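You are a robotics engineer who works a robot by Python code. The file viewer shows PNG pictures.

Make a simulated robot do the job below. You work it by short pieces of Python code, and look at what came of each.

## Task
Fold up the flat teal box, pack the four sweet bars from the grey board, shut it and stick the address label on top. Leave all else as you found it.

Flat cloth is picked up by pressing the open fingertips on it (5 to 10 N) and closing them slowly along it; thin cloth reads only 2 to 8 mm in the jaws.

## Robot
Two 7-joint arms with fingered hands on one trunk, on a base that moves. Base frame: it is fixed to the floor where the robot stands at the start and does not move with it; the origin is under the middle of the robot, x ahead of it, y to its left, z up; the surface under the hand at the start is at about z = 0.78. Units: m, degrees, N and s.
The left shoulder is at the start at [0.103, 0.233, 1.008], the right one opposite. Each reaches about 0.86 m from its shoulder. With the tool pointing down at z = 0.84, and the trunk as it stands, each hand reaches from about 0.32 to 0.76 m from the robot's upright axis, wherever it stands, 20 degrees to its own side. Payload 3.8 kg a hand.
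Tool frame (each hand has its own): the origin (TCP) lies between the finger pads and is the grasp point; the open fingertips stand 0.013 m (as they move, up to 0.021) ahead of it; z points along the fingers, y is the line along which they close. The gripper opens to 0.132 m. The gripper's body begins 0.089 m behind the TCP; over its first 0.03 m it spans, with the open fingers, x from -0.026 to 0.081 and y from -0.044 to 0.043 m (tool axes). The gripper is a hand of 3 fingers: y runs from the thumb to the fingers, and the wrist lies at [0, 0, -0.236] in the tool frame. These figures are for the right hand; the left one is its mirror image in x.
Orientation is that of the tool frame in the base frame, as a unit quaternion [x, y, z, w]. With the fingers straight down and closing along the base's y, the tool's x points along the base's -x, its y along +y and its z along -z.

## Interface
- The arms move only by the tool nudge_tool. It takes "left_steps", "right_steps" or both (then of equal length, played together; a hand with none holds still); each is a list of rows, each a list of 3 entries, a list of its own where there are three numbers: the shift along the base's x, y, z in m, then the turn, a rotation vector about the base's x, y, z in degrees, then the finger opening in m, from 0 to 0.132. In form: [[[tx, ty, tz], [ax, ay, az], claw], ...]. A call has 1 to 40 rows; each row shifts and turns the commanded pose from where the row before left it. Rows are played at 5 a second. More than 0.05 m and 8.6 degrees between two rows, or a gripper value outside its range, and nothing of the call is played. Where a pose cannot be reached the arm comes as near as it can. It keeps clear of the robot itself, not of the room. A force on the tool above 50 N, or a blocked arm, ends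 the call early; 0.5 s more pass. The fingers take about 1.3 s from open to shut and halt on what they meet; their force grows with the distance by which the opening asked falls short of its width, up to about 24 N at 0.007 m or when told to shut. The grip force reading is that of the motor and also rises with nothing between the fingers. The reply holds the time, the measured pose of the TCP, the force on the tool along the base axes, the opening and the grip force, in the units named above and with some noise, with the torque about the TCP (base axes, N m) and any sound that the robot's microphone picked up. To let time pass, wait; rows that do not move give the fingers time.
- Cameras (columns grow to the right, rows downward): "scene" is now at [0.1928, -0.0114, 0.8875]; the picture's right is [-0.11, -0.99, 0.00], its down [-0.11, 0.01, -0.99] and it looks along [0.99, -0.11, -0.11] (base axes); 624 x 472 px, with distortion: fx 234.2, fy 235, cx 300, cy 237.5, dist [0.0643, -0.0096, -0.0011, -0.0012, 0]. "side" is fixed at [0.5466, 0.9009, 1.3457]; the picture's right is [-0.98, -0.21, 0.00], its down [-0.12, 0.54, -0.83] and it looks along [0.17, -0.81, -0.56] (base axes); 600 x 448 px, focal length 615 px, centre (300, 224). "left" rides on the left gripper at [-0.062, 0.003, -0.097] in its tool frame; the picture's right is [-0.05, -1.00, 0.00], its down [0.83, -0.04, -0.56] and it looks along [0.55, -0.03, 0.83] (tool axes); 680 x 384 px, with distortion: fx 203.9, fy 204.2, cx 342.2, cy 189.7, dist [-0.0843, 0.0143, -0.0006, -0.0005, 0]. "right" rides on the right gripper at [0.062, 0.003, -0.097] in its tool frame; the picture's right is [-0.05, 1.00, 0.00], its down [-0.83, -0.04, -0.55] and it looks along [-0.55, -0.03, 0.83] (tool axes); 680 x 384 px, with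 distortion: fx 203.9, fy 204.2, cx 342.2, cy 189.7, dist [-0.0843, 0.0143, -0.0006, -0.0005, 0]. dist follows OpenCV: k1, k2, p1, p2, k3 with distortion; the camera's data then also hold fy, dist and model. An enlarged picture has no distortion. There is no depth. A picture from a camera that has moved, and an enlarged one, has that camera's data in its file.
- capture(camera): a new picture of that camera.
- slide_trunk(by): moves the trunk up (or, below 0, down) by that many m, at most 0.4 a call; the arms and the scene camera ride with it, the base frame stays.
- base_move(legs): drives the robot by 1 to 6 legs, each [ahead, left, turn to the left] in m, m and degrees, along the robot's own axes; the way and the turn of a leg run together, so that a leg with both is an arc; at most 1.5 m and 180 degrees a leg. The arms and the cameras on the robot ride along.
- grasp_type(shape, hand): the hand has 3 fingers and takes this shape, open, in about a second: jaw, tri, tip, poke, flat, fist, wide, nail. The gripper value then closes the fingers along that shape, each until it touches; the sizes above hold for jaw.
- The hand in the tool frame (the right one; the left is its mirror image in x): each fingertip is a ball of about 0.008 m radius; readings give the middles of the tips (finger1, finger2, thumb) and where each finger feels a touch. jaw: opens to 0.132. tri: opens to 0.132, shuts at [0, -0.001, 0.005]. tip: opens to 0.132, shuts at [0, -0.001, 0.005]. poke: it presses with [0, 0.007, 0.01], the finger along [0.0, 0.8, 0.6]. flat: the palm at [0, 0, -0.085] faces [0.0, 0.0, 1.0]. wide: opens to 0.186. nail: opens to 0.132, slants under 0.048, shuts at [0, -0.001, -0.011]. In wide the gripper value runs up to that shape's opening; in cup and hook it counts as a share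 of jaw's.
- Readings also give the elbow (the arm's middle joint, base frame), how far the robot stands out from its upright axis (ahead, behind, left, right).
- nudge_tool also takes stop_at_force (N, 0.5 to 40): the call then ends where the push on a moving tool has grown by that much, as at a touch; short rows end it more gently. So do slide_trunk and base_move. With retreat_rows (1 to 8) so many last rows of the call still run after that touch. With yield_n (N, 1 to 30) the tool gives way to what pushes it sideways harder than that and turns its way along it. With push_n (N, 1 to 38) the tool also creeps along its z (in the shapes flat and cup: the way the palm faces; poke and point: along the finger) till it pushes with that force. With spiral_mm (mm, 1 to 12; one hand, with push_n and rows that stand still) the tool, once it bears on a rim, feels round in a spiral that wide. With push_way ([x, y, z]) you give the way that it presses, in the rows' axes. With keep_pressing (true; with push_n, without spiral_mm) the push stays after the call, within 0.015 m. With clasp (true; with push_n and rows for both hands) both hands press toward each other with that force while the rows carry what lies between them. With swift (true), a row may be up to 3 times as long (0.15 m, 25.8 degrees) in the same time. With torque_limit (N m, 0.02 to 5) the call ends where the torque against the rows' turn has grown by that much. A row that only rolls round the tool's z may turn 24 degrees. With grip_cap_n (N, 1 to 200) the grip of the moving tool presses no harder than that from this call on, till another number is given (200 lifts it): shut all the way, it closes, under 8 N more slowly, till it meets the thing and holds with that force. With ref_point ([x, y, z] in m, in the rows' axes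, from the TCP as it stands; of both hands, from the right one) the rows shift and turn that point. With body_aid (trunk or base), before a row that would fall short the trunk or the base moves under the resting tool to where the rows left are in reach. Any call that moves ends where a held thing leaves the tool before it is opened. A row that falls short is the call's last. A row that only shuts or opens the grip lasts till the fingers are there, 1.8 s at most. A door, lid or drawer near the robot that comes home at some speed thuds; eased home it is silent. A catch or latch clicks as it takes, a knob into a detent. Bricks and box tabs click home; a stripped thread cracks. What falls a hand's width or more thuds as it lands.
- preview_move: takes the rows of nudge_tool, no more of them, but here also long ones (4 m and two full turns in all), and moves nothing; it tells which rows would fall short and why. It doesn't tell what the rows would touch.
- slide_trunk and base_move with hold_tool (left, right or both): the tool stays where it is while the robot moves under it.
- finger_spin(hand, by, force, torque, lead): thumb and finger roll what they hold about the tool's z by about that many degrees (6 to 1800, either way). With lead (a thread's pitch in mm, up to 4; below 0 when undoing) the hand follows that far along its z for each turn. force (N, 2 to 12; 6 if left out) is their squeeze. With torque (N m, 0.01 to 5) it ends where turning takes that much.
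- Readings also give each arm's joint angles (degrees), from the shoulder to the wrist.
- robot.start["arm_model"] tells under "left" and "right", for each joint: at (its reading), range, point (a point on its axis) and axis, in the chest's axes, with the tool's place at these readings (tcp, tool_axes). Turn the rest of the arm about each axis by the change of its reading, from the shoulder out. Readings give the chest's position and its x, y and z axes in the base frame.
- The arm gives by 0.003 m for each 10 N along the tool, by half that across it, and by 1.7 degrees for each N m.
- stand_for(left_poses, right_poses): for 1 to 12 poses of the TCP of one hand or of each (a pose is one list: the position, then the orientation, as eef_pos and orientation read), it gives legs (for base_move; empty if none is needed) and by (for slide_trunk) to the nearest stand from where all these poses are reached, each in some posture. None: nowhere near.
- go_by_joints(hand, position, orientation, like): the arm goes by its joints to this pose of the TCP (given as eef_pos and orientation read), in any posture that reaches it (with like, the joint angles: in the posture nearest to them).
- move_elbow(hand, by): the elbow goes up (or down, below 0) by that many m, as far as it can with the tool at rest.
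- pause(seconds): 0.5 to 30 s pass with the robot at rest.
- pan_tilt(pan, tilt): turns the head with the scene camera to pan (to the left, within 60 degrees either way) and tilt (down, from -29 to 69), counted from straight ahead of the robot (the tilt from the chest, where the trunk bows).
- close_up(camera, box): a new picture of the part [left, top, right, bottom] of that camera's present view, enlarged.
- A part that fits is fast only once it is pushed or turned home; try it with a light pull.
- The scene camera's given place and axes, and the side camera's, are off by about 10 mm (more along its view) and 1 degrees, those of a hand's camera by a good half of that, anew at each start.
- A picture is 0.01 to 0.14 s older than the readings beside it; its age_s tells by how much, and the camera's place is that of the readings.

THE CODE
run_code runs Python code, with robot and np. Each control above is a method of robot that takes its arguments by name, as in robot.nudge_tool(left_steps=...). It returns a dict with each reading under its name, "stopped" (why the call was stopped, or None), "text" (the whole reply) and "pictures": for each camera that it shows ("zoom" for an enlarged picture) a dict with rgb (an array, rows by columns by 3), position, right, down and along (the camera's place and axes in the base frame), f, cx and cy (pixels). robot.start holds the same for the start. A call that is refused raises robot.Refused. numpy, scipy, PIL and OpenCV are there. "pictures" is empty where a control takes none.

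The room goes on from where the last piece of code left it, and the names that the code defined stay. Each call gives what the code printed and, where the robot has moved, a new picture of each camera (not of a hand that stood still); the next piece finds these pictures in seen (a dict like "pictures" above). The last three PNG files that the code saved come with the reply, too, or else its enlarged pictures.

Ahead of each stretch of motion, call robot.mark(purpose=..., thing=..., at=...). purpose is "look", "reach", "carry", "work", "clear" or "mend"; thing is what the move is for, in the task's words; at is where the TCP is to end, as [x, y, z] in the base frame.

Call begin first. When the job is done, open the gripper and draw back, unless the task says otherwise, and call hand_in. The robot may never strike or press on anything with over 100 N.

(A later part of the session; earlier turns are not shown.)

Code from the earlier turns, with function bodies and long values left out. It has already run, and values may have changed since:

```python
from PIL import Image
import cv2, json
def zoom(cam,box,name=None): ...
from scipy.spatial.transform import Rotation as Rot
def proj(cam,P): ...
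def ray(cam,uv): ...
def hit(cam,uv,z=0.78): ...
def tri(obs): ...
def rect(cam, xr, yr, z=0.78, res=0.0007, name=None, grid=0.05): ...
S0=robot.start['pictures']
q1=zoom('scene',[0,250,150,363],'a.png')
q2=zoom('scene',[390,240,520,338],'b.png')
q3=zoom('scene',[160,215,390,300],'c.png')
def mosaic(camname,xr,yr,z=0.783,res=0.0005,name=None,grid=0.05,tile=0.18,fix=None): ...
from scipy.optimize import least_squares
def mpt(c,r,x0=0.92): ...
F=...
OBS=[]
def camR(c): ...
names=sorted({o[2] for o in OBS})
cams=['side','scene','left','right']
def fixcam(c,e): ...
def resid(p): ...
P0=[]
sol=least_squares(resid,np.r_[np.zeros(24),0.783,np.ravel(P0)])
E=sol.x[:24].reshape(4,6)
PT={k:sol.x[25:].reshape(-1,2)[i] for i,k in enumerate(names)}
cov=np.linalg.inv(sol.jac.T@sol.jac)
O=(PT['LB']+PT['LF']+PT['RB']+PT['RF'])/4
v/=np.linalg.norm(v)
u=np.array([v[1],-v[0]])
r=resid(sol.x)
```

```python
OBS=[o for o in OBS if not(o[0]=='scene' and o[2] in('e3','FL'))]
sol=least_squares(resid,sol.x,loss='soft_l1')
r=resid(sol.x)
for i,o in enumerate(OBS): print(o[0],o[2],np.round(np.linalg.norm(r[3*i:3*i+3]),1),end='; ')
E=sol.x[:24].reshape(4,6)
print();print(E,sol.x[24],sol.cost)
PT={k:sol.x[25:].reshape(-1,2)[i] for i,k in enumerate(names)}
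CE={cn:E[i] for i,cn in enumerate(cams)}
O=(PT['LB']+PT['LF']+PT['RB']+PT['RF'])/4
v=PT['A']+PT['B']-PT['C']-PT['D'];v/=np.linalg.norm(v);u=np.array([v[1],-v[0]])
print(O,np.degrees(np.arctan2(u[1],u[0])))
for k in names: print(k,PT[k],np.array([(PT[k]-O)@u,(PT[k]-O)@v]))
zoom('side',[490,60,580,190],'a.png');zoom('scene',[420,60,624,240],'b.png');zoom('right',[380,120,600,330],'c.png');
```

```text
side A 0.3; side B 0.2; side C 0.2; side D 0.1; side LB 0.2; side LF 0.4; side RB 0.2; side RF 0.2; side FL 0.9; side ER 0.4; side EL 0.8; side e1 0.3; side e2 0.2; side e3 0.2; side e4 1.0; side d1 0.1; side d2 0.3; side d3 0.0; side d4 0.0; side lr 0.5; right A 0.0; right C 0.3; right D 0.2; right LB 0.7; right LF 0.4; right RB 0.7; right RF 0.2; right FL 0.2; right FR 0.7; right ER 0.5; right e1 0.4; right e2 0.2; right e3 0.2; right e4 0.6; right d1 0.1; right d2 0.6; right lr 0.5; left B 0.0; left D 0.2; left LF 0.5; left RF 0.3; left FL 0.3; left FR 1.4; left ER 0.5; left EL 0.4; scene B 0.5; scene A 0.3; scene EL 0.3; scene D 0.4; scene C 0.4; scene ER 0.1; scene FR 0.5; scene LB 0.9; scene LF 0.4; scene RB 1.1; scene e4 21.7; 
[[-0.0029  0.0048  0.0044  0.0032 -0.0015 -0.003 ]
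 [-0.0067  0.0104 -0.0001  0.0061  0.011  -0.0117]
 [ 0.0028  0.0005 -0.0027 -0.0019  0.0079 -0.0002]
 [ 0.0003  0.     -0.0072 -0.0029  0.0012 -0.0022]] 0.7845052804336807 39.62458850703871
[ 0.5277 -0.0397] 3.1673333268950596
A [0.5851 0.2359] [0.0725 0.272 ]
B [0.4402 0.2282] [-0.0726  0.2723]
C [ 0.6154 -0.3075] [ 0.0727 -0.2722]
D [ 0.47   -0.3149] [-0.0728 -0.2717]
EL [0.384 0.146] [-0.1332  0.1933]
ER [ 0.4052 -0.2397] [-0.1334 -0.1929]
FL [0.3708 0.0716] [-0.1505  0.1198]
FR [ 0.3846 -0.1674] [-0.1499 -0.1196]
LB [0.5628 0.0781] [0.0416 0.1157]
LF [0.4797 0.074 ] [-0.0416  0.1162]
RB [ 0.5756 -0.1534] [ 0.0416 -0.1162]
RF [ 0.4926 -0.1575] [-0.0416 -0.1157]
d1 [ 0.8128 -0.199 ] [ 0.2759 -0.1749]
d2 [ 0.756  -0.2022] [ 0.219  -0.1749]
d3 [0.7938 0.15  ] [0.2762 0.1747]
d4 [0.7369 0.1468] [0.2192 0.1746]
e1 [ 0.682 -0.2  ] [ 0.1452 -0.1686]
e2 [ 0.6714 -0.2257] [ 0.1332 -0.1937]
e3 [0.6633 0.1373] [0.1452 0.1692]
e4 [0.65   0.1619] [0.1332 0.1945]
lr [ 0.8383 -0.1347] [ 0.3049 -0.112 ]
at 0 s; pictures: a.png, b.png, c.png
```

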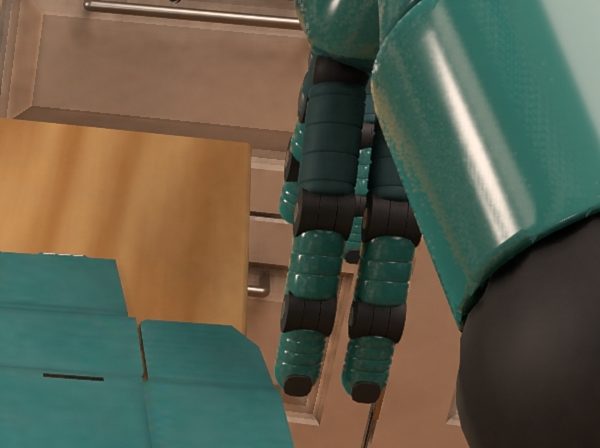

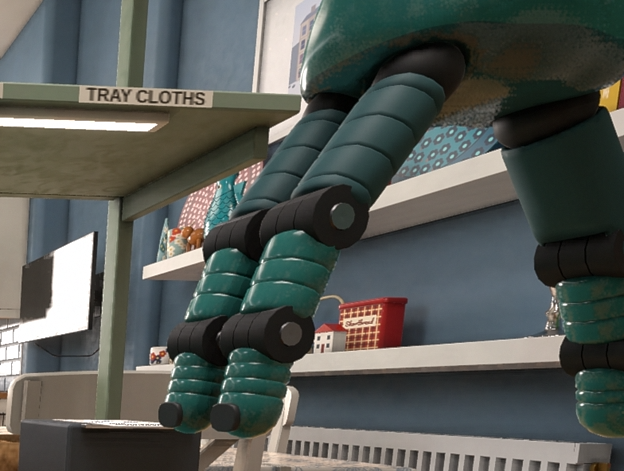

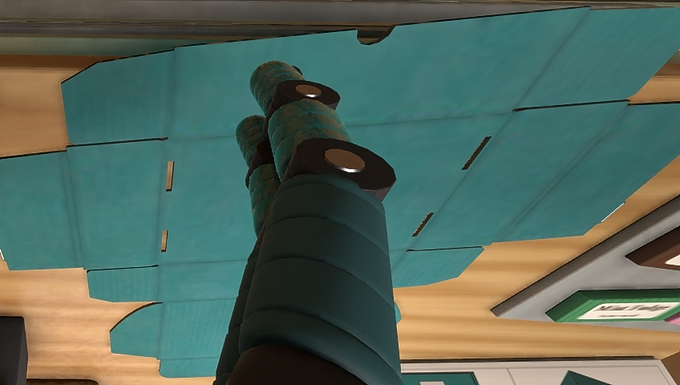

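```python
OBS=[o for o in OBS if not(o[0]=='scene' and o[2] in('e4',))]
def fx(cn): return lambda c: fixcam(c,CE[cn])
def tipsW(st,h):
    R=Rot.from_quat(st[h+'_orientation']);return np.array(st[h+'_eef_pos'])+R.apply(np.array(st[h+'_fingertips']))
def overlay(cam,pts,name,rad=0.008,lines=None):
    im=np.ascontiguousarray(cam['rgb']).copy()
    for P in pts:
        uv=proj(cam,P)[0]
        if np.isfinite(uv).all():
            d=(np.array(P)-cam['position'])@cam['along']
            cv2.circle(im,(int(round(uv[0])),int(round(uv[1]))),max(2,int(rad*cam['f']/d)),(255,255,0),1)
    for L in (lines or []):
        L=np.array(L);Q=np.concatenate([np.linspace(L[i],L[i+1],12) for i in range(len(L)-1)])
        uv=proj(cam,Q)
        for i in range(len(uv)-1):
            if np.isfinite(uv[i:i+2]).all() and np.abs(uv[i:i+2]).max()<5000: cv2.line(im,tuple(np.round(uv[i]).astype(int).tolist()),tuple(np.round(uv[i+1]).astype(int).tolist()),(255,0,0),1)
    Image.fromarray(im).save(name)
T=tipsW(robot.start,'right');print(T)
za=zoom('side',[500,130,560,185]);zb=zoom('scene',[425,170,624,240]);zc=zoom('right',[190,130,520,260])
overlay(fx('side')(za),T,'a.png');overlay(fx('scene')(zb),T,'b.png');overlay(fx('right')(zc),T,'c.png')
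```

```text
[[ 0.3598 -0.1588  0.874 ]
 [ 0.3842 -0.1594  0.8743]
 [ 0.3717 -0.3081  0.8751]]
at 0 s; pictures: a.png, b.png, c.png
```

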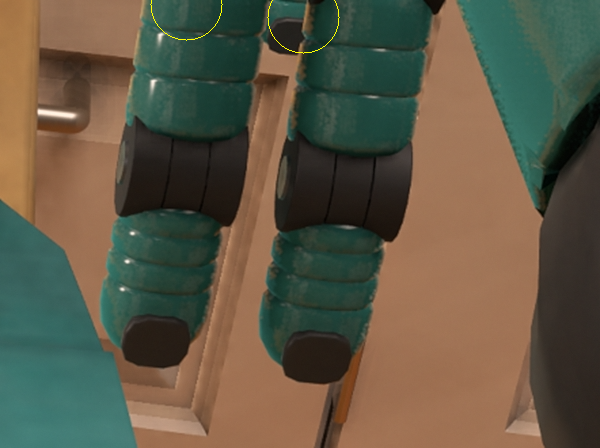

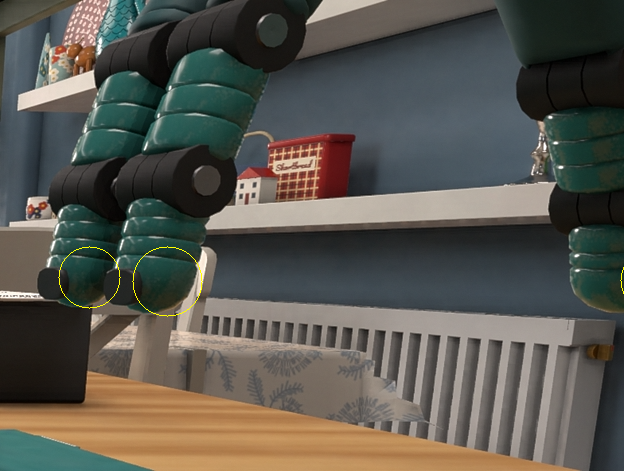

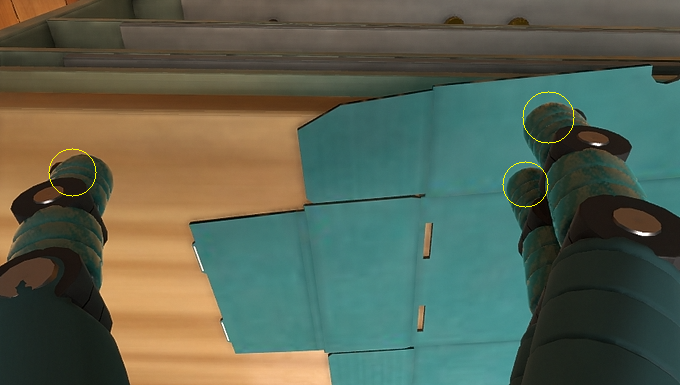

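```python
zl=zoom('left',[160,120,520,240],'c.png')
TL=tipsW(robot.start,'left');print(TL)
overlay(fx('left')(zl),TL,'c.png')
zd=zoom('right',[440,140,500,200]);ze=zoom('right',[200,160,260,220])
overlay(fx('right')(zd),T,'a.png');overlay(fx('right')(ze),T,'b.png')
```

```text
[[0.4347 0.198  0.9812]
 [0.4099 0.1976 0.9813]
 [0.4223 0.0489 0.9818]]
at 0 s; pictures: c.png, a.png, b.png
```

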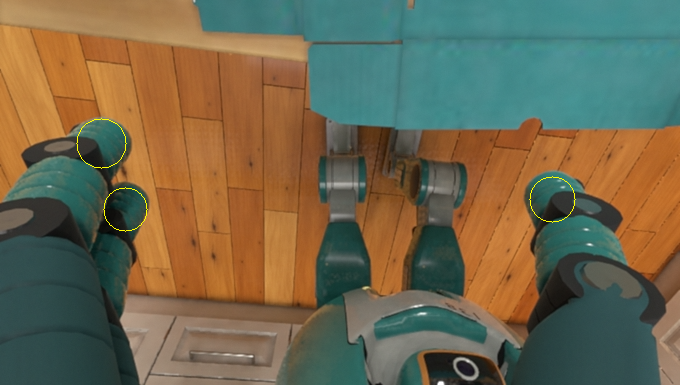

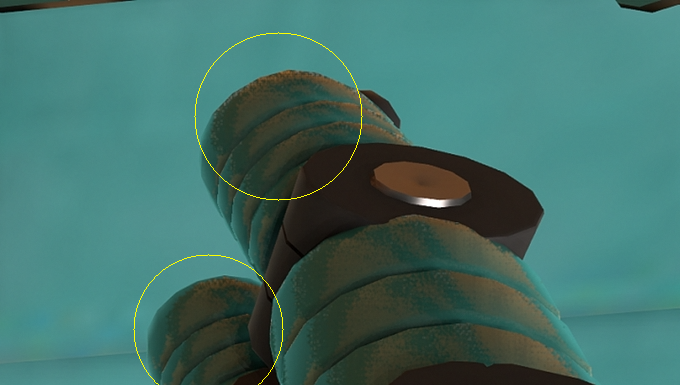

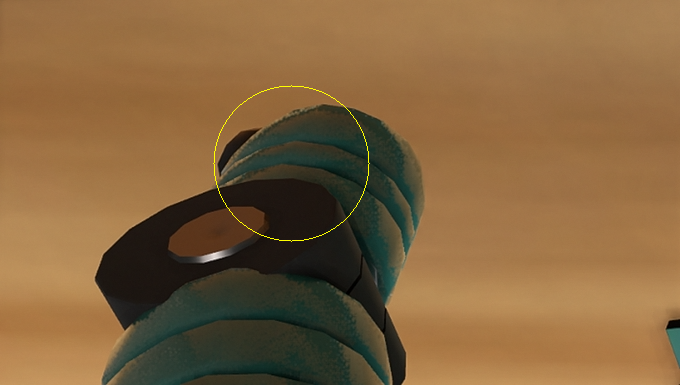

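```python
KN=[('side',za,TL[0],(155,312)),('side',za,TL[1],(315,327)),('scene',zb,T[0],(160,278)),('scene',zb,T[1],(83,275)),
('right',zd,T[0],(298,155)),('right',zd,T[1],(222,350)),('right',ze,T[2],(330,185)),('left',zl,TL[0],(102,143)),('left',zl,TL[1],(126,209)),('left',zl,TL[2],(554,197))]
def resid2(p):
    r=list(resid(p));E=p[:24].reshape(4,6)
    for cn,c,P,uv in KN:
        cc=fixcam(c,E[cams.index(cn)]);d=ray(cc,uv)
        r+=list(np.cross(d,P-cc['position'])/0.0012)
    return np.array(r)
sol=least_squares(resid2,sol.x,loss='soft_l1')
r=resid2(sol.x);print(np.round(np.linalg.norm(r[-30:].reshape(-1,3),axis=1),1))
E=sol.x[:24].reshape(4,6)
print(E,sol.x[24],sol.cost)
PT={k:sol.x[25:].reshape(-1,2)[i] for i,k in enumerate(names)}
CE={cn:E[i] for i,cn in enumerate(cams)}
O=(PT['LB']+PT['LF']+PT['RB']+PT['RF'])/4
v=PT['A']+PT['B']-PT['C']-PT['D'];v/=np.linalg.norm(v);u=np.array([v[1],-v[0]])
print(O,np.degrees(np.arctan2(u[1],u[0])))
ZT=sol.x[24]
def tob(P): return np.array([(P[:2]-O)@u,(P[:2]-O)@v])
for k in names: print(k,tob(PT[k]),end='; ')
print()
sdf=fx('side')(S0['side'])
def ms(c,r):
    P=mpt(c,r);uv=proj(S0['side'],P)[0];return hit(sdf,uv,ZT)
for k,p_ in dict(frontcrease=(620,955),backcrease=(600,639),lidcrease=(600,489),tuckcrease=(580,182),tuckend=(570,46),tuckR=(789,100),tuckL=(364,130),sideL=(367,810),sideR=(851,780),sp1L=(219,815),sp2L=(206,815),sp1R=(999,780),sp2R=(1012,780),earR=(838,550),earL=(357,580),earFR=(862,1020),earFL=(381,1040),dustR=(809,330),dustL=(363,350),tabR=(1157,685),tabR0=(1152,657),tabR1=(1155,712),slot0=(375,692),slot1=(376,756),outerRB=(992,616),outerRF=(1008,936),earRin=(985,611),dustroot=(818,475),dustroot2=(803,183),notch=(624,1080),notchL=(606,1101),t1=(0,993),t2=(230,1008),t3=(1011,1060),t4=(1219,1076)).items():
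    P=ms(*p_);print(k,P,tob(P))
```

```text
[0.7 0.7 0.7 0.6 1.4 0.2 0.7 0.2 0.2 0.1]
[[-0.0041  0.0049 -0.0009  0.0027 -0.0009 -0.0015]
 [-0.0066  0.0111 -0.0026  0.0042  0.0136 -0.0124]
 [ 0.0023  0.0008 -0.0025 -0.0037  0.0081  0.0015]
 [-0.0016 -0.002  -0.0086 -0.0028 -0.0007 -0.0007]] 0.7830610368372797 12.886400341893276
[ 0.5269 -0.0408] 3.0896301185014337
A [0.073  0.2734]; B [-0.073   0.2739]; C [ 0.0732 -0.2742]; D [-0.0733 -0.2735]; EL [-0.134   0.1946]; ER [-0.1343 -0.1941]; FL [-0.1514  0.1206]; FR [-0.1509 -0.1202]; LB [0.0418 0.1164]; LF [-0.0418  0.117 ]; RB [ 0.0418 -0.117 ]; RF [-0.0418 -0.1164]; d1 [ 0.2778 -0.1764]; d2 [ 0.2205 -0.1763]; d3 [0.2782 0.1752]; d4 [0.2207 0.1752]; e1 [ 0.1462 -0.1699]; e2 [ 0.1341 -0.1951]; e3 [0.1461 0.1699]; e4 [0.1342 0.1945]; lr [ 0.307  -0.1131]; 
frontcrease [ 0.4474 -0.0458  0.7831] [-0.0797 -0.0008]
backcrease [ 0.6051 -0.0355  0.7831] [0.0783 0.001 ]
lidcrease [ 0.68   -0.0354  0.7831] [ 0.1531 -0.0029]
tuckcrease [ 0.8332 -0.0251  0.7831] [ 0.3066 -0.0009]
tuckend [ 0.901  -0.02    0.7831] [0.3747 0.0006]
tuckR [ 0.8744 -0.1299  0.7831] [ 0.3422 -0.1077]
tuckL [0.8588 0.0832 0.7831] [0.338  0.1059]
sideL [0.5196 0.0811 0.7831] [-0.0008  0.1221]
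sideR [ 0.5349 -0.1616  0.7831] [ 0.0015 -0.1211]
sp1L [0.517  0.1552 0.7831] [0.0006 0.1962]
sp2L [0.517  0.1617 0.7831] [0.001  0.2027]
sp1R [ 0.535  -0.2359  0.7831] [-0.0024 -0.1953]
sp2R [ 0.5351 -0.2424  0.7831] [-0.0028 -0.2018]
earR [ 0.6498 -0.1548  0.7831] [ 0.1165 -0.1205]
earL [0.6343 0.0863 0.7831] [0.1141 0.1211]
earFR [ 0.4151 -0.1673  0.7831] [-0.1185 -0.1203]
earFL [0.4049 0.0739 0.7831] [-0.1157  0.1211]
dustR [ 0.7596 -0.1401  0.7831] [ 0.227  -0.1117]
dustL [0.7491 0.0835 0.7831] [0.2285 0.1121]
tabR [ 0.5827 -0.3152  0.7831] [ 0.0408 -0.2771]
tabR0 [ 0.5966 -0.3127  0.7831] [ 0.0549 -0.2753]
tabR1 [ 0.5692 -0.3142  0.7831] [ 0.0274 -0.2754]
slot0 [0.5785 0.0772 0.7831] [0.0578 0.115 ]
slot1 [0.5465 0.0767 0.7831] [0.0259 0.1162]
outerRB [ 0.617  -0.2322  0.7831] [ 0.0796 -0.1961]
outerRF [ 0.4571 -0.2406  0.7831] [-0.0805 -0.1957]
earRin [ 0.6195 -0.2287  0.7831] [ 0.0823 -0.1927]
dustroot [ 0.6872 -0.1447  0.7831] [ 0.1544 -0.1125]
dustroot2 [ 0.833  -0.137   0.7831] [ 0.3004 -0.1126]
notch [ 0.385  -0.0479  0.7831] [-0.1421  0.0005]
notchL [ 0.3745 -0.0389  0.7831] [-0.1521  0.0101]
t1 [0.4281 0.2646 0.7831] [-0.0822  0.3103]
t2 [0.4207 0.1495 0.7831] [-0.0958  0.1957]
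t3 [ 0.3951 -0.2422  0.7831] [-0.1425 -0.194 ]
t4 [ 0.3872 -0.3468  0.7831] [-0.156 -0.298]
at 0 s; pictures: none, as the robot has not moved
```

```python
AM=robot.start['arm_model']
def fk(h,q,chest=None,pts=False):
    m=AM[h];R=np.eye(3);t=np.zeros(3);Ps=[]
    for i in range(7):
        a=np.array(m['axis'][i]);p=np.array(m['point'][i])
        Ps.append(R@p+t)
        Ri=Rot.from_rotvec(a/np.linalg.norm(a)*np.radians(q[i]-m['at'][i])).as_matrix()
        t=R@(p-Ri@p)+t;R=R@Ri
    P=R@np.array(m['tcp'])+t;Rt=R@np.array(m['tool_axes']).T
    if chest is not None:
        cp,cR=chest;P=cp+cR@P;Rt=cR@Rt;Ps=[cp+cR@x for x in Ps]
    return (P,Rt,Ps) if pts else (P,Rt)
def chest(st): return np.array(st['chest position']),np.array(st['chest axes']).T
st=robot.start
for h in ['left','right']:
    P,R_,Ps=fk(h,st[h+'_joint angles'],chest(st),True);print(P,Rot.from_matrix(R_).as_quat(),np.array(Ps))
def ori(z,y):
    z=np.array(z,float);z/=np.linalg.norm(z);y=np.array(y,float);y-=z*(y@z);y/=np.linalg.norm(y)
    return Rot.from_matrix(np.array([np.cross(y,z),y,z]).T)
def pose(p,R): return list(map(float,p))+list(map(float,R.as_quat()))
D=ori([0,0,-1],[0,1,0])
r=robot.stand_for(right_poses=[pose([0.53,-0.08,0.8],D)],left_poses=[pose([0.38,0.05,0.78],ori([1,0,-1],[0,1,0])),pose([0.68,0.14,0.79],ori([-0.3,-0.7,-0.7],[0,1,0])),pose([0.52,0.08,0.9],D)])
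print(r['text'])
r=robot.preview_move(right_steps=[[[0.16,0.15,-0.08],[0,0,0],0.132]]);print(r['text'])
```

```text
[0.4216 0.124  0.9858] [0.0005 1.     0.0004 0.0003] [[0.072  0.1741 0.9908]
 [0.1025 0.2336 1.0077]
 [0.1817 0.286  1.026 ]
 [0.3778 0.3858 1.0847]
 [0.4098 0.3066 1.1361]
 [0.4214 0.1238 1.2221]
 [0.4215 0.1238 1.167 ]]
[ 0.3724 -0.2338  0.8788] [ 0.0007  1.     -0.0004  0.0016] [[ 0.072  -0.1737  0.9908]
 [ 0.0992 -0.2369  0.9955]
 [ 0.1515 -0.318   0.9894]
 [ 0.2957 -0.4942  0.9893]
 [ 0.3383 -0.4166  1.0355]
 [ 0.3716 -0.2337  1.1152]
 [ 0.3718 -0.2337  1.0602]]
legs: [[0.075, 0.225, 0.0], [0.0, 0.0, -30.0]]
by: 0.0
every row is in reach
right fingertips at the last pose, as now bent (base frame): [[0.52, -0.01, 0.794], [0.544, -0.01, 0.794], [0.532, -0.159, 0.795]]
at 0 s; pictures: scene, side
```

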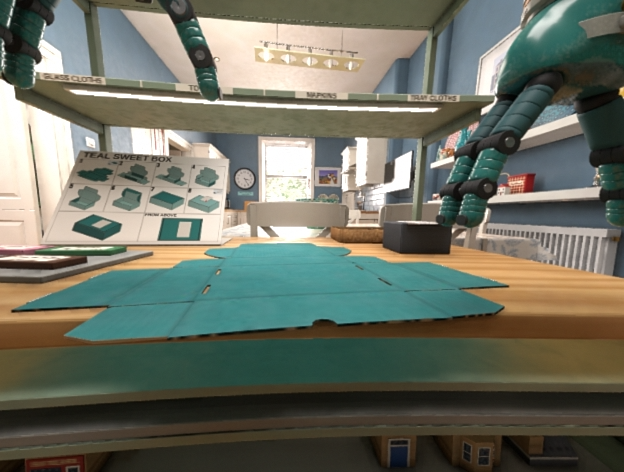

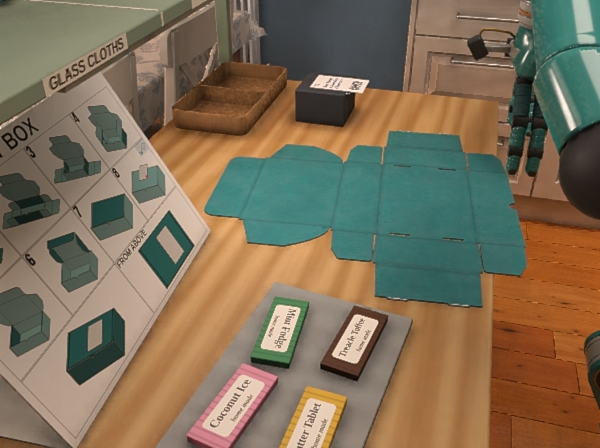

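```python
def show(r,keys=('eef_pos','orientation','contact_force','finger_gap','joint angles')):
    print(r['text'])
robot.mark(purpose='reach',thing='flat teal box',at=[0.3717,-0.2334,0.8792])
r=robot.slide_trunk(by=0.17,hold_tool='both');print(r['text']);st=r
c=robot.capture(camera='scene')['pictures']['scene'];print({k:v for k,v in c.items() if k!='rgb'})
```

```text
time: 3.2
left_eef_pos: [0.4217, 0.1234, 0.9842]
left_orientation: [0.0, 1.0, 0.001, -0.001]
left_contact_force: [0.1, -0.4, -0.5]
left_ft_torque: [0.02, 0.0, 0.01]
left_finger_gap: 0.1319
left_grasp_force: 0.1
left_shape: jaw
left_fingertips: [[-0.0123, 0.0745, 0.005], [0.0125, 0.0741, 0.0049], [0.0001, -0.0746, 0.0042]]
left_joint angles: [89.8, 55.0, -65.2, 110.4, -86.4, 93.8, -15.4]
left_elbow: [0.3128, 0.4035, 1.1995]
right_eef_pos: [0.3723, -0.2349, 0.878]
right_orientation: [-0.001, 1.0, -0.001, 0.0]
right_contact_force: [-0.2, 0.4, -0.2]
right_ft_torque: [-0.02, 0.01, -0.01]
right_finger_gap: 0.1319
right_grasp_force: 0.0
right_shape: jaw
right_fingertips: [[0.0118, 0.0746, 0.005], [-0.0126, 0.074, 0.0048], [0.0002, -0.0747, 0.0042]]
right_joint angles: [54.2, 65.0, -45.9, 123.5, 76.0, -95.5, -25.2]
right_elbow: [0.2175, -0.4893, 1.0939]
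trunk travel left (down, up): [-0.47, 0.012]
robot x, y, heading: [0.0009, 0.0011, -0.1]
stands out: [0.509, 0.28, 0.464, 0.56]
chest position: [-0.0064, -0.0002, 1.1742]
chest axes: [[0.9838, 0.0, -0.1794], [0.0, 1.0, 0.0], [0.1794, 0.0, 0.9838]]
head pan, tilt: [-6.1, 6.4]
{'position': array([ 0.2146, -0.0114,  1.0883]), 'right': array([-0.1062, -0.9943,  0.    ]), 'down': array([-0.1112,  0.0119, -0.9937]), 'along': array([ 0.9881, -0.1056, -0.1118]), 'f': 234.2, 'cx': 300.0, 'cy': 237.5, 'fy': 235.0, 'dist': array([ 0.0643, -0.0096, -0.0011, -0.0012,  0.    ]), 'model': 'radial', 'age_s': 0.049}
at 3 s; pictures: scene, side
```

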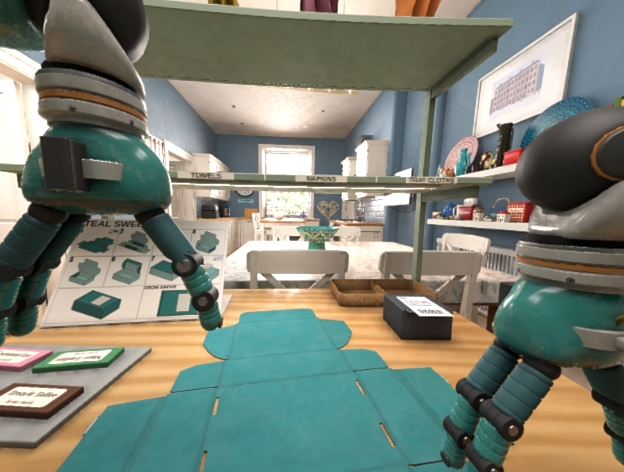

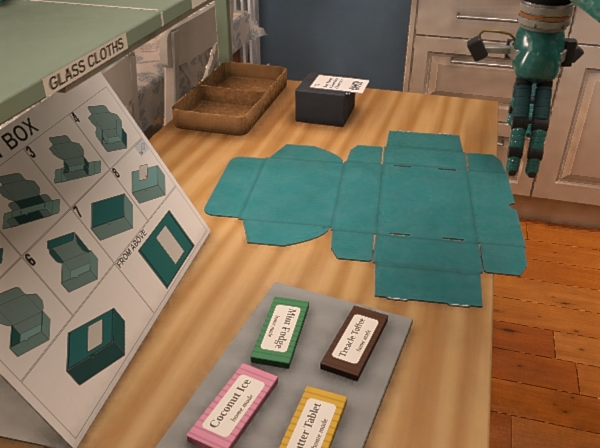

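```python
za=zoom('side',[440,0,600,190],'a.png')
zb=zoom('scene',[0,0,260,345],'b.png')
zc=zoom('scene',[420,100,624,472],'c.png')
cs=fx('side')(S0['side']);cc=fx('scene')(robot.capture(camera='scene')['pictures']['scene'])
print(proj(cs,[[0.4825,0.128,1.082],[0.3105,-0.2278,0.9764],[0.36,0.128,1.082]]),proj(cc,[[0.4825,0.128,1.082],[0.3105,-0.2278,0.9764],[0.36,0.128,1.082]]))
for nm,(a,b) in dict(shelfL=((44,79),None),).items(): pass
print(tri([(fx('scene')(S0['scene']),(322,95)),(cc,(322,179))]))
print(tri([(fx('scene')(S0['scene']),(433,98)),(cc,(433,179))]))
```

```text
[[483.0549  66.4423]
 [566.8373  64.7208]
 [587.3583  73.6959]] [[143.2044 204.7259]
 [696.739  408.788 ]
 [ 12.7973 197.2251]]
(array([ 0.7987, -0.128 ,  1.1595]), [0.000478550816314529, 0.00047855081631448536])
(array([ 0.7909, -0.4122,  1.164 ]), [0.0021488140312782658, 0.0021488140312783156])
at 3 s; pictures: a.png, b.png, c.png
```

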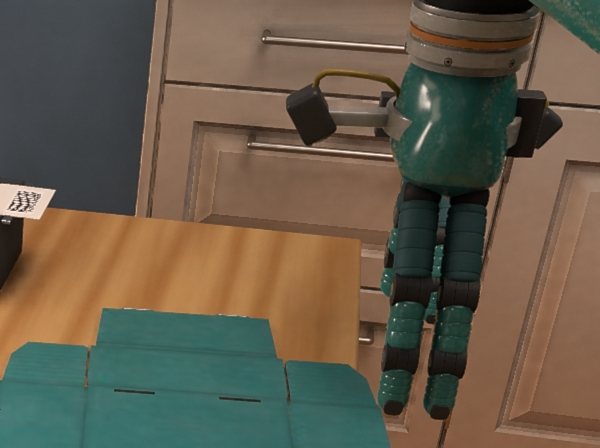

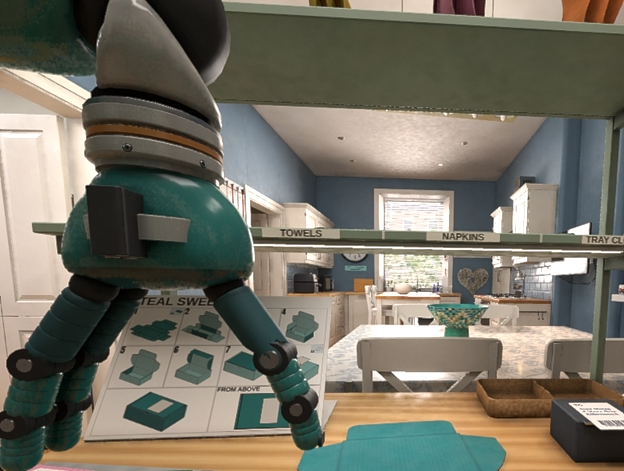

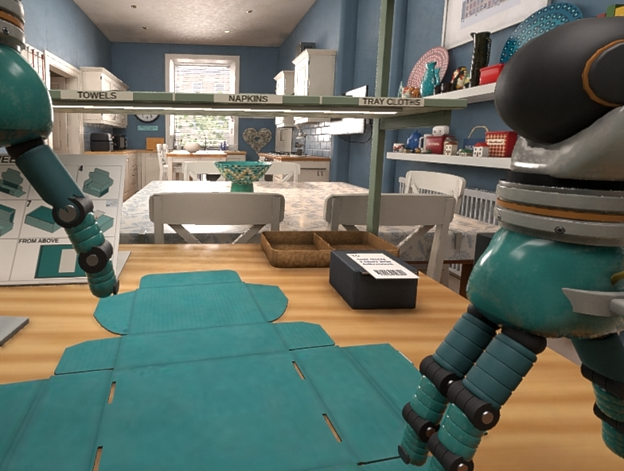

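```python
from scipy.interpolate import PchipInterpolator
from scipy.spatial.transform import Slerp
BOX=dict(O=O.copy(),yaw=np.degrees(np.arctan2(u[1],u[0])))
def RB(): return Rot.from_euler('z',BOX['yaw'],degrees=True)
def W(u_,v_,h=0.0): return np.r_[BOX['O'],0.783]+RB().apply([u_,v_,h])
def B(P): return RB().inv().apply(np.array(P)-np.r_[BOX['O'],0.783])
def oriB(z,y): return RB()*ori(z,y)
ST={'s':st}
GAP={'left':0.132,'right':0.132}
def cur(h):
    s=ST['s'];return np.array(s[h+'_eef_pos']),Rot.from_quat(s[h+'_orientation']),GAP[h]
def path(h,wps,v=0.04,w=7.5,n=None,start=None,smooth=True):
    p0,R0,g0=start or cur(h)
    Ps=[p0];Rs=[R0];Gs=[g0]
    for wp in wps:
        Ps.append(np.array(wp[0],float) if wp[0] is not None else Ps[-1]);Rs.append(wp[1] if len(wp)>1 and wp[1] is not None else Rs[-1]);Gs.append(wp[2] if len(wp)>2 and wp[2] is not None else Gs[-1])
    c=[0]
    for i in range(1,len(Ps)):
        vv=wps[i-1][3] if len(wps[i-1])>3 else v
        c.append(c[-1]+max(np.linalg.norm(Ps[i]-Ps[i-1])/vv,np.degrees((Rs[i]*Rs[i-1].inv()).magnitude())/w,abs(Gs[i]-Gs[i-1])/0.022,1e-3))
    c=np.array(c);n=n or max(1,int(np.ceil(c[-1]-1e-6)))
    while True:
        t=np.linspace(0,c[-1],n+1);t[-1]=c[-1]
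        P=PchipInterpolator(c,np.array(Ps))(t) if smooth and len(Ps)>2 else np.array([np.interp(t,c,np.array(Ps)[:,k]) for k in range(3)]).T
        R=Slerp(c,Rot.concatenate(Rs))(t);G=np.interp(t,c,Gs)
        rows=[[list(map(float,P[i+1]-P[i])),list(map(float,np.degrees((R[i+1]*R[i].inv()).as_rotvec()))),float(G[i+1])] for i in range(n)]
        if max(np.linalg.norm(r_[0]) for r_ in rows)<0.0495 and max(np.linalg.norm(r_[1]) for r_ in rows)<8.5: return rows
        n+=1
def both(wl,wr,**k):
    a=path('left',wl,**k);b=path('right',wr,**k);n=max(len(a),len(b))
    return path('left',wl,n=n,**k),path('right',wr,n=n,**k)
def brief(r):
    for h in ['left','right']:
        R=RB().inv()*Rot.from_quat(r[h+'_orientation'])
        print(h,'B',B(r[h+'_eef_pos']),'z',R.apply([0,0,1]).round(2),'y',R.apply([0,1,0]).round(2),'F',r[h+'_contact_force'],'gap',r[h+'_finger_gap'],'gf',r[h+'_grasp_force'],'q',np.round(r[h+'_joint angles']))
    skip=('time','left_eef','left_ori','left_contact_force','left_ft','left_finger_gap','left_fingertips','left_grasp','left_shape','left_joint','left_elbow','right_eef','right_ori','right_contact_force','right_ft','right_finger_gap','right_fingertips','right_grasp','right_shape','right_joint','right_elbow','trunk tr','robot x','stands out','chest ','head pan')
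    ex=[l for l in r['text'].split('\n') if not l.startswith(skip)]
    print('t',r['time'],'stopped',r['stopped'],ex)
def go(l=None,r=None,quiet=False,**k):
    a={}
    if l: a['left_steps']=l
    if r: a['right_steps']=r
    res=robot.nudge_tool(**a,**k);ST['s']=res
    if l: GAP['left']=l[-1][2]
    if r: GAP['right']=r[-1][2]
    if not quiet: brief(res)
    return res
def prev(l=None,r=None):
    a={}
    if l: a['left_steps']=l
    if r: a['right_steps']=r
    print(len(l or r),robot.preview_move(**a)['text'])
def still(h,n,g=None): return [[[0,0,0],[0,0,0],GAP[h] if g is None else g] for i in range(n)]
def tipsB(h): return np.array([B(p) for p in tipsW(ST['s'],h)])
def cap(cn): return fx(cn)(robot.capture(camera=cn)['pictures'][cn])
def zm(cn,box,name=None): return fx(cn)(zoom(cn,box,name))
def zat(cn,P,half,name=None):
    c=cap(cn);uv=proj(c,P)[0];H,W_=c['rgb'].shape[:2]
    d=(np.array(P)-c['position'])@c['along'];a=half*c['f']/d;b=a*H/W_
    a=min(a,W_/2);b=min(b,H/2);x=np.clip(uv[0],a,W_-a);y=np.clip(uv[1],b,H-b)
    return zm(cn,[int(x-a),int(y-b),int(x+a),int(y+b)],name)
robot.mark(purpose='reach',thing='flat teal box',at=list(map(float,W(-0.17,0.08,0.02))))
r=robot.pan_tilt(pan=-5,tilt=36);ST['s']=r
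r=robot.grasp_type(shape='poke',hand='left');ST['s']=r;print(r['text'])
zat('scene',r['left_eef_pos']+np.array([0,0,0.04]),0.1,'a.png');zat('side',r['left_eef_pos']+np.array([0,0,0.04]),0.1,'b.png');
```

```text
time: 6.2
left_eef_pos: [0.4217, 0.1238, 0.9859]
left_orientation: [0.0, 1.0, 0.001, 0.0]
left_contact_force: [0.5, -0.4, 0.3]
left_ft_torque: [-0.02, -0.01, 0.01]
left_finger_gap: 0.0
left_grasp_force: 0.0
left_shape: poke
left_fingertips: [[-0.0121, 0.015, -0.0186], [0.0115, 0.0149, -0.0177], [0.0005, 0.0257, -0.0125]]
left_joint angles: [89.9, 55.1, -65.1, 110.5, -86.3, 93.9, -15.3]
left_elbow: [0.3141, 0.4039, 1.2]
right_eef_pos: [0.3723, -0.2336, 0.8793]
right_orientation: [0.0, 1.0, -0.001, 0.002]
right_contact_force: [-0.4, 0.3, 1.0]
right_ft_torque: [0.0, -0.01, 0.0]
right_finger_gap: 0.1319
right_grasp_force: 0.0
right_shape: jaw
right_fingertips: [[0.0118, 0.0746, 0.005], [-0.0126, 0.074, 0.0048], [0.0002, -0.0747, 0.0042]]
right_joint angles: [54.3, 65.1, -45.8, 123.6, 76.1, -95.5, -25.1]
right_elbow: [0.2175, -0.4893, 1.0939]
trunk travel left (down, up): [-0.47, 0.012]
robot x, y, heading: [0.0009, 0.0011, -0.1]
stands out: [0.508, 0.28, 0.465, 0.56]
chest position: [-0.0066, -0.0002, 1.1743]
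chest axes: [[0.9838, 0.0, -0.1793], [0.0, 1.0, 0.0], [0.1793, 0.0, 0.9838]]
head pan, tilt: [-5.1, 36.0]
at 6 s; pictures: scene, left, side, a.png, b.png
```

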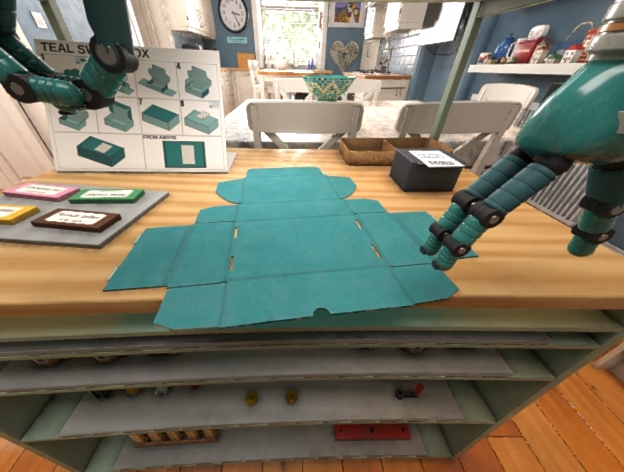

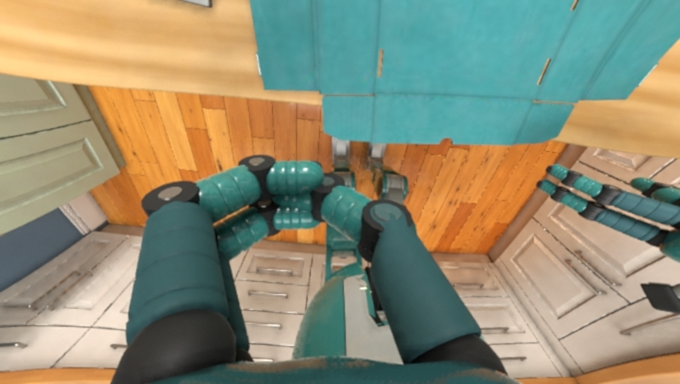

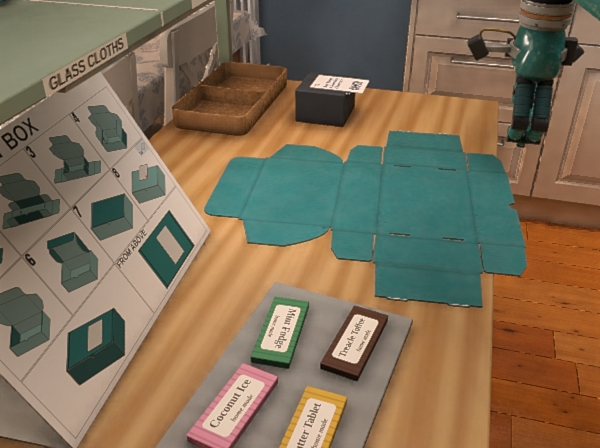

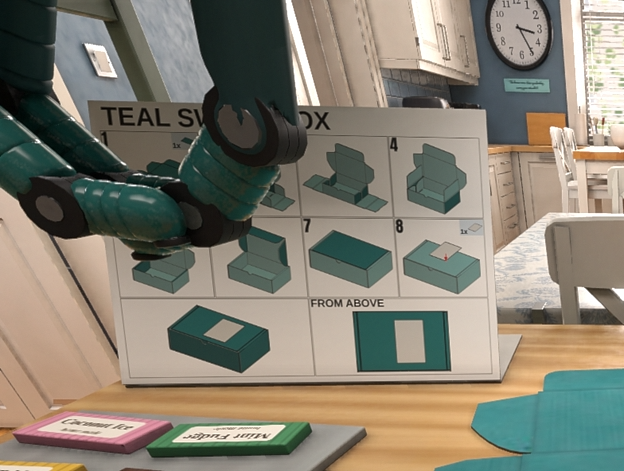

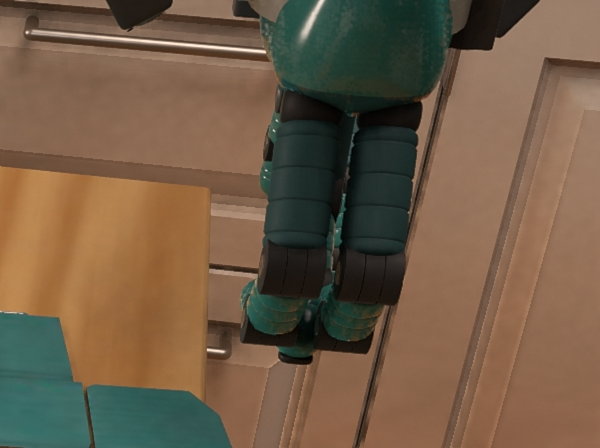

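```python
r=robot.grasp_type(shape='nail',hand='left');ST['s']=r;GAP['left']=r['left_finger_gap'];print(r['left_finger_gap'],r['left_fingertips'])
def tool_hit(cam,uv,s,h,xt):
    R=Rot.from_quat(s[h+'_orientation']);p=np.array(s[h+'_eef_pos'])
    o=R.inv().apply(cam['position']-p);d=R.inv().apply(ray(cam,uv))
    return o+d*(xt-o[0])/d[0]
c=fx('scene')(KN[2][1])
for uv,xt in [((270,30),0.023),((207,180),0.022),((160,278),0.012),((107,285),0.012),((120,303),0.017),((120,268),0.017)]: print(tool_hit(c,uv,robot.start,'right',xt))
za=zat('scene',np.array(r['right_eef_pos'])+np.array([0,0.02,0.05]),0.11,'a.png')
zb=zm('left',[100,100,580,384],'b.png')
```

```text
0.13 [[-0.0114, 0.0705, 0.0055], [0.0123, 0.0703, 0.0059], [0.0003, -0.0713, 0.0052]]
[ 0.023   0.0637 -0.0471]
[ 0.022   0.0739 -0.016 ]
[0.012  0.0737 0.0051]
[0.012  0.0868 0.0068]
[0.017  0.0874 0.0106]
[0.017  0.0882 0.0029]
at 7 s; pictures: scene, left, side, a.png, b.png
```

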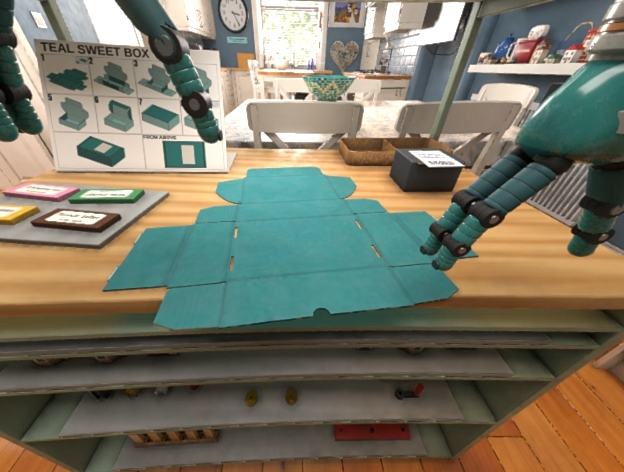

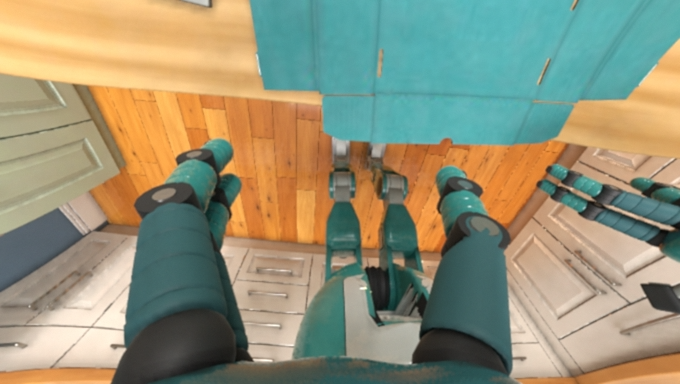

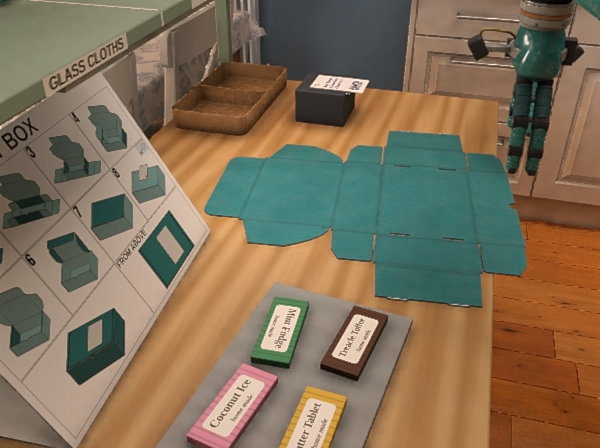

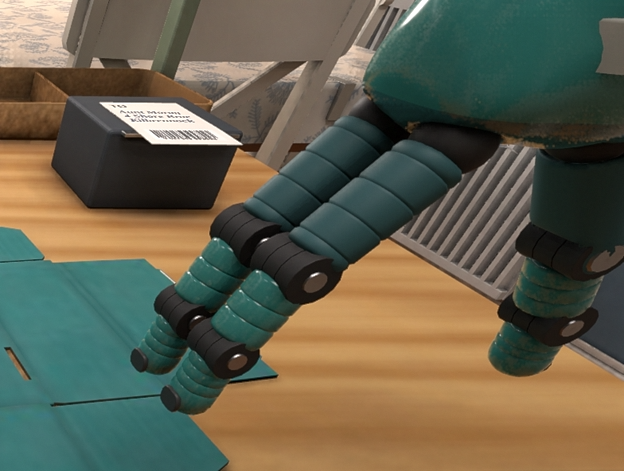

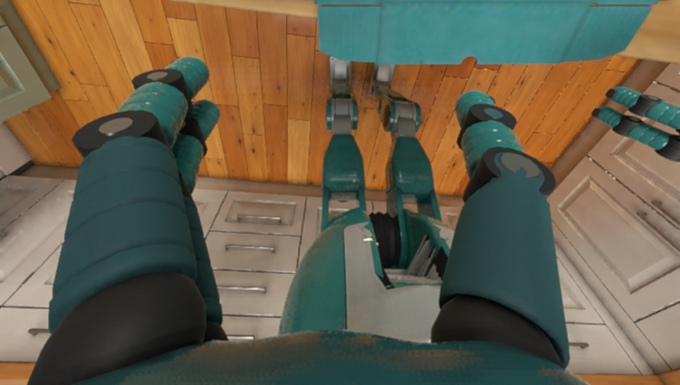

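```python
RD=oriB([0,0,-1],[0,1,0])
RF=oriB([0.72,-0.12,-0.69],[0.1,1,0])
def tcp_for(Ptip,R,tip): return np.array(Ptip)-R.apply(tip)
tipF=[-0.012,0.03,-0.005]
def fw(th,rho=0.058,v_=0.085,off=0.011):
    t=np.radians(th);return W(-0.079-rho*np.cos(t)-off*np.sin(t),v_,rho*np.sin(t)-off*np.cos(t))
wl=[(tcp_for(W(-0.185,0.10,0.07),RF,tipF),Slerp([0,1],Rot.concatenate([cur('left')[1],RF]))(0.7),0.07),(tcp_for(W(-0.18,0.085,-0.01),RF,tipF),RF,0.045)]
wr=[(W(-0.03,-0.085,0.065),RD,0.08),(W(0.005,-0.06,0.03),RD,0.07)]
l,r_=both(wl,wr)
prev(l,r_)
l2=path('left',wl+[(tcp_for(W(-0.14,0.085,-0.027),RF,tipF),)]+[(tcp_for(fw(t),RF,tipF),) for t in (0,30,60,90,120)])
prev(l2,path('right',wr,n=len(l))+still('right',len(l2)-len(l),0.07))
```

```text
8 left hand would fall short: row 5, 6, 7, 8 (row 5: the arm would meet the robot's body; short by 0.015 m and 3.0 degrees; another posture of the arm reaches the last pose; with body_aid the robot looks for a place from which the rows are in reach)
left fingertips at the last pose, as now bent (base frame): [[0.354, 0.073, 0.764], [0.337, 0.074, 0.746], [0.334, -0.068, 0.76]]
right fingertips at the last pose, as now bent (base frame): [[0.519, -0.027, 0.807], [0.543, -0.026, 0.807], [0.539, -0.175, 0.808]]
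12 left hand would fall short: row 5, 6, 7 (row 5: the arm would meet the robot's body; short by 0.03 m and 6.0 degrees; another posture of the arm reaches the last pose; with body_aid the robot looks for a place from which the rows are in reach)
left fingertips at the last pose, as now bent (base frame): [[0.474, 0.08, 0.83], [0.458, 0.081, 0.812], [0.454, -0.061, 0.826]]
right fingertips at the last pose, as now bent (base frame): [[0.519, -0.027, 0.807], [0.543, -0.026, 0.807], [0.539, -0.175, 0.808]]
at 7 s; pictures: scene, side
```

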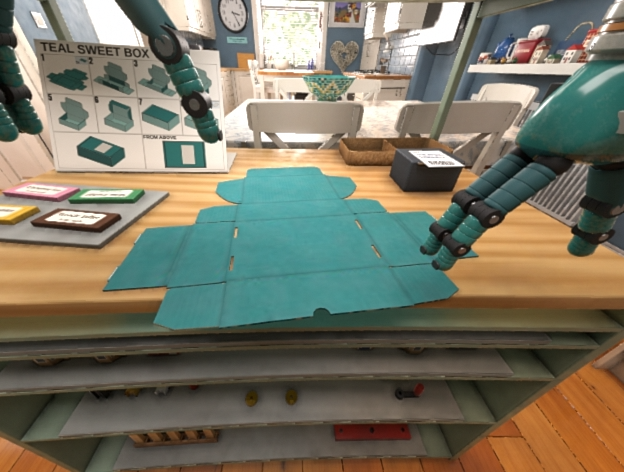

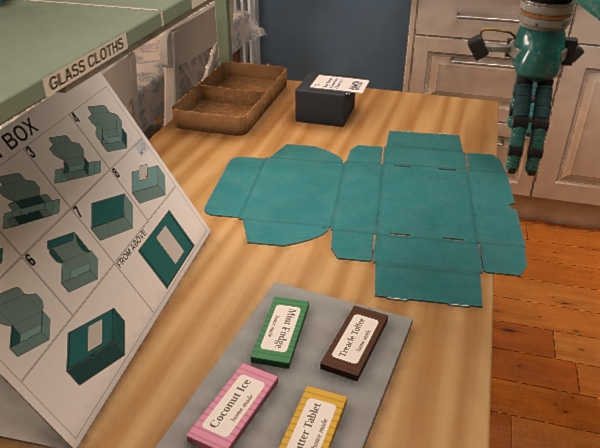

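```python
RF=oriB([0.62,-0.36,-0.70],[0.12,0.9,-0.36])
print(RB().inv().apply(RF.apply([0,1,0])),RB().inv().apply(RF.apply([1,0,0])))
wl=[(tcp_for(W(-0.17,0.14,0.07),RF,tipF),Slerp([0,1],Rot.concatenate([cur('left')[1],RF]))(0.65),0.07),(tcp_for(W(-0.178,0.095,-0.008),RF,tipF),RF,0.045)]
l,r_=both(wl,wr)
prev(l,r_)
l2=l+path('left',[(tcp_for(W(-0.14,0.09,-0.027),RF,tipF),)]+[(tcp_for(fw(t,v_=0.09),RF,tipF),) for t in (0,30,60,90,120)],start=wl[-1],v=0.02)
prev(l2,r_+still('right',len(l2)-len(l),0.07))
```

```text
[ 0.1213  0.9223 -0.3669] [-0.7761 -0.1422 -0.6143]
7 left hand would fall short: row 6, 7 (row 6: joint 5 at its end (1 is at the shoulder); short by 0.011 m and 2.0 degrees; another posture of the arm reaches the last pose; with body_aid the robot looks for a place from which the rows are in reach)
left fingertips at the last pose, as now bent (base frame): [[0.354, 0.078, 0.753], [0.336, 0.074, 0.738], [0.335, -0.056, 0.798]]
right fingertips at the last pose, as now bent (base frame): [[0.519, -0.027, 0.808], [0.543, -0.026, 0.808], [0.539, -0.175, 0.808]]
17 left hand would fall short: row 6, 7 (row 6: joint 5 at its end (1 is at the shoulder); short by 0.011 m and 2.0 degrees; another posture of the arm reaches the last pose; with body_aid the robot looks for a place from which the rows are in reach)
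left fingertips at the last pose, as now bent (base frame): [[0.473, 0.079, 0.816], [0.454, 0.075, 0.802], [0.453, -0.055, 0.861]]
right fingertips at the last pose, as now bent (base frame): [[0.519, -0.027, 0.808], [0.543, -0.026, 0.808], [0.539, -0.175, 0.808]]
at 7 s; pictures: scene, side
```

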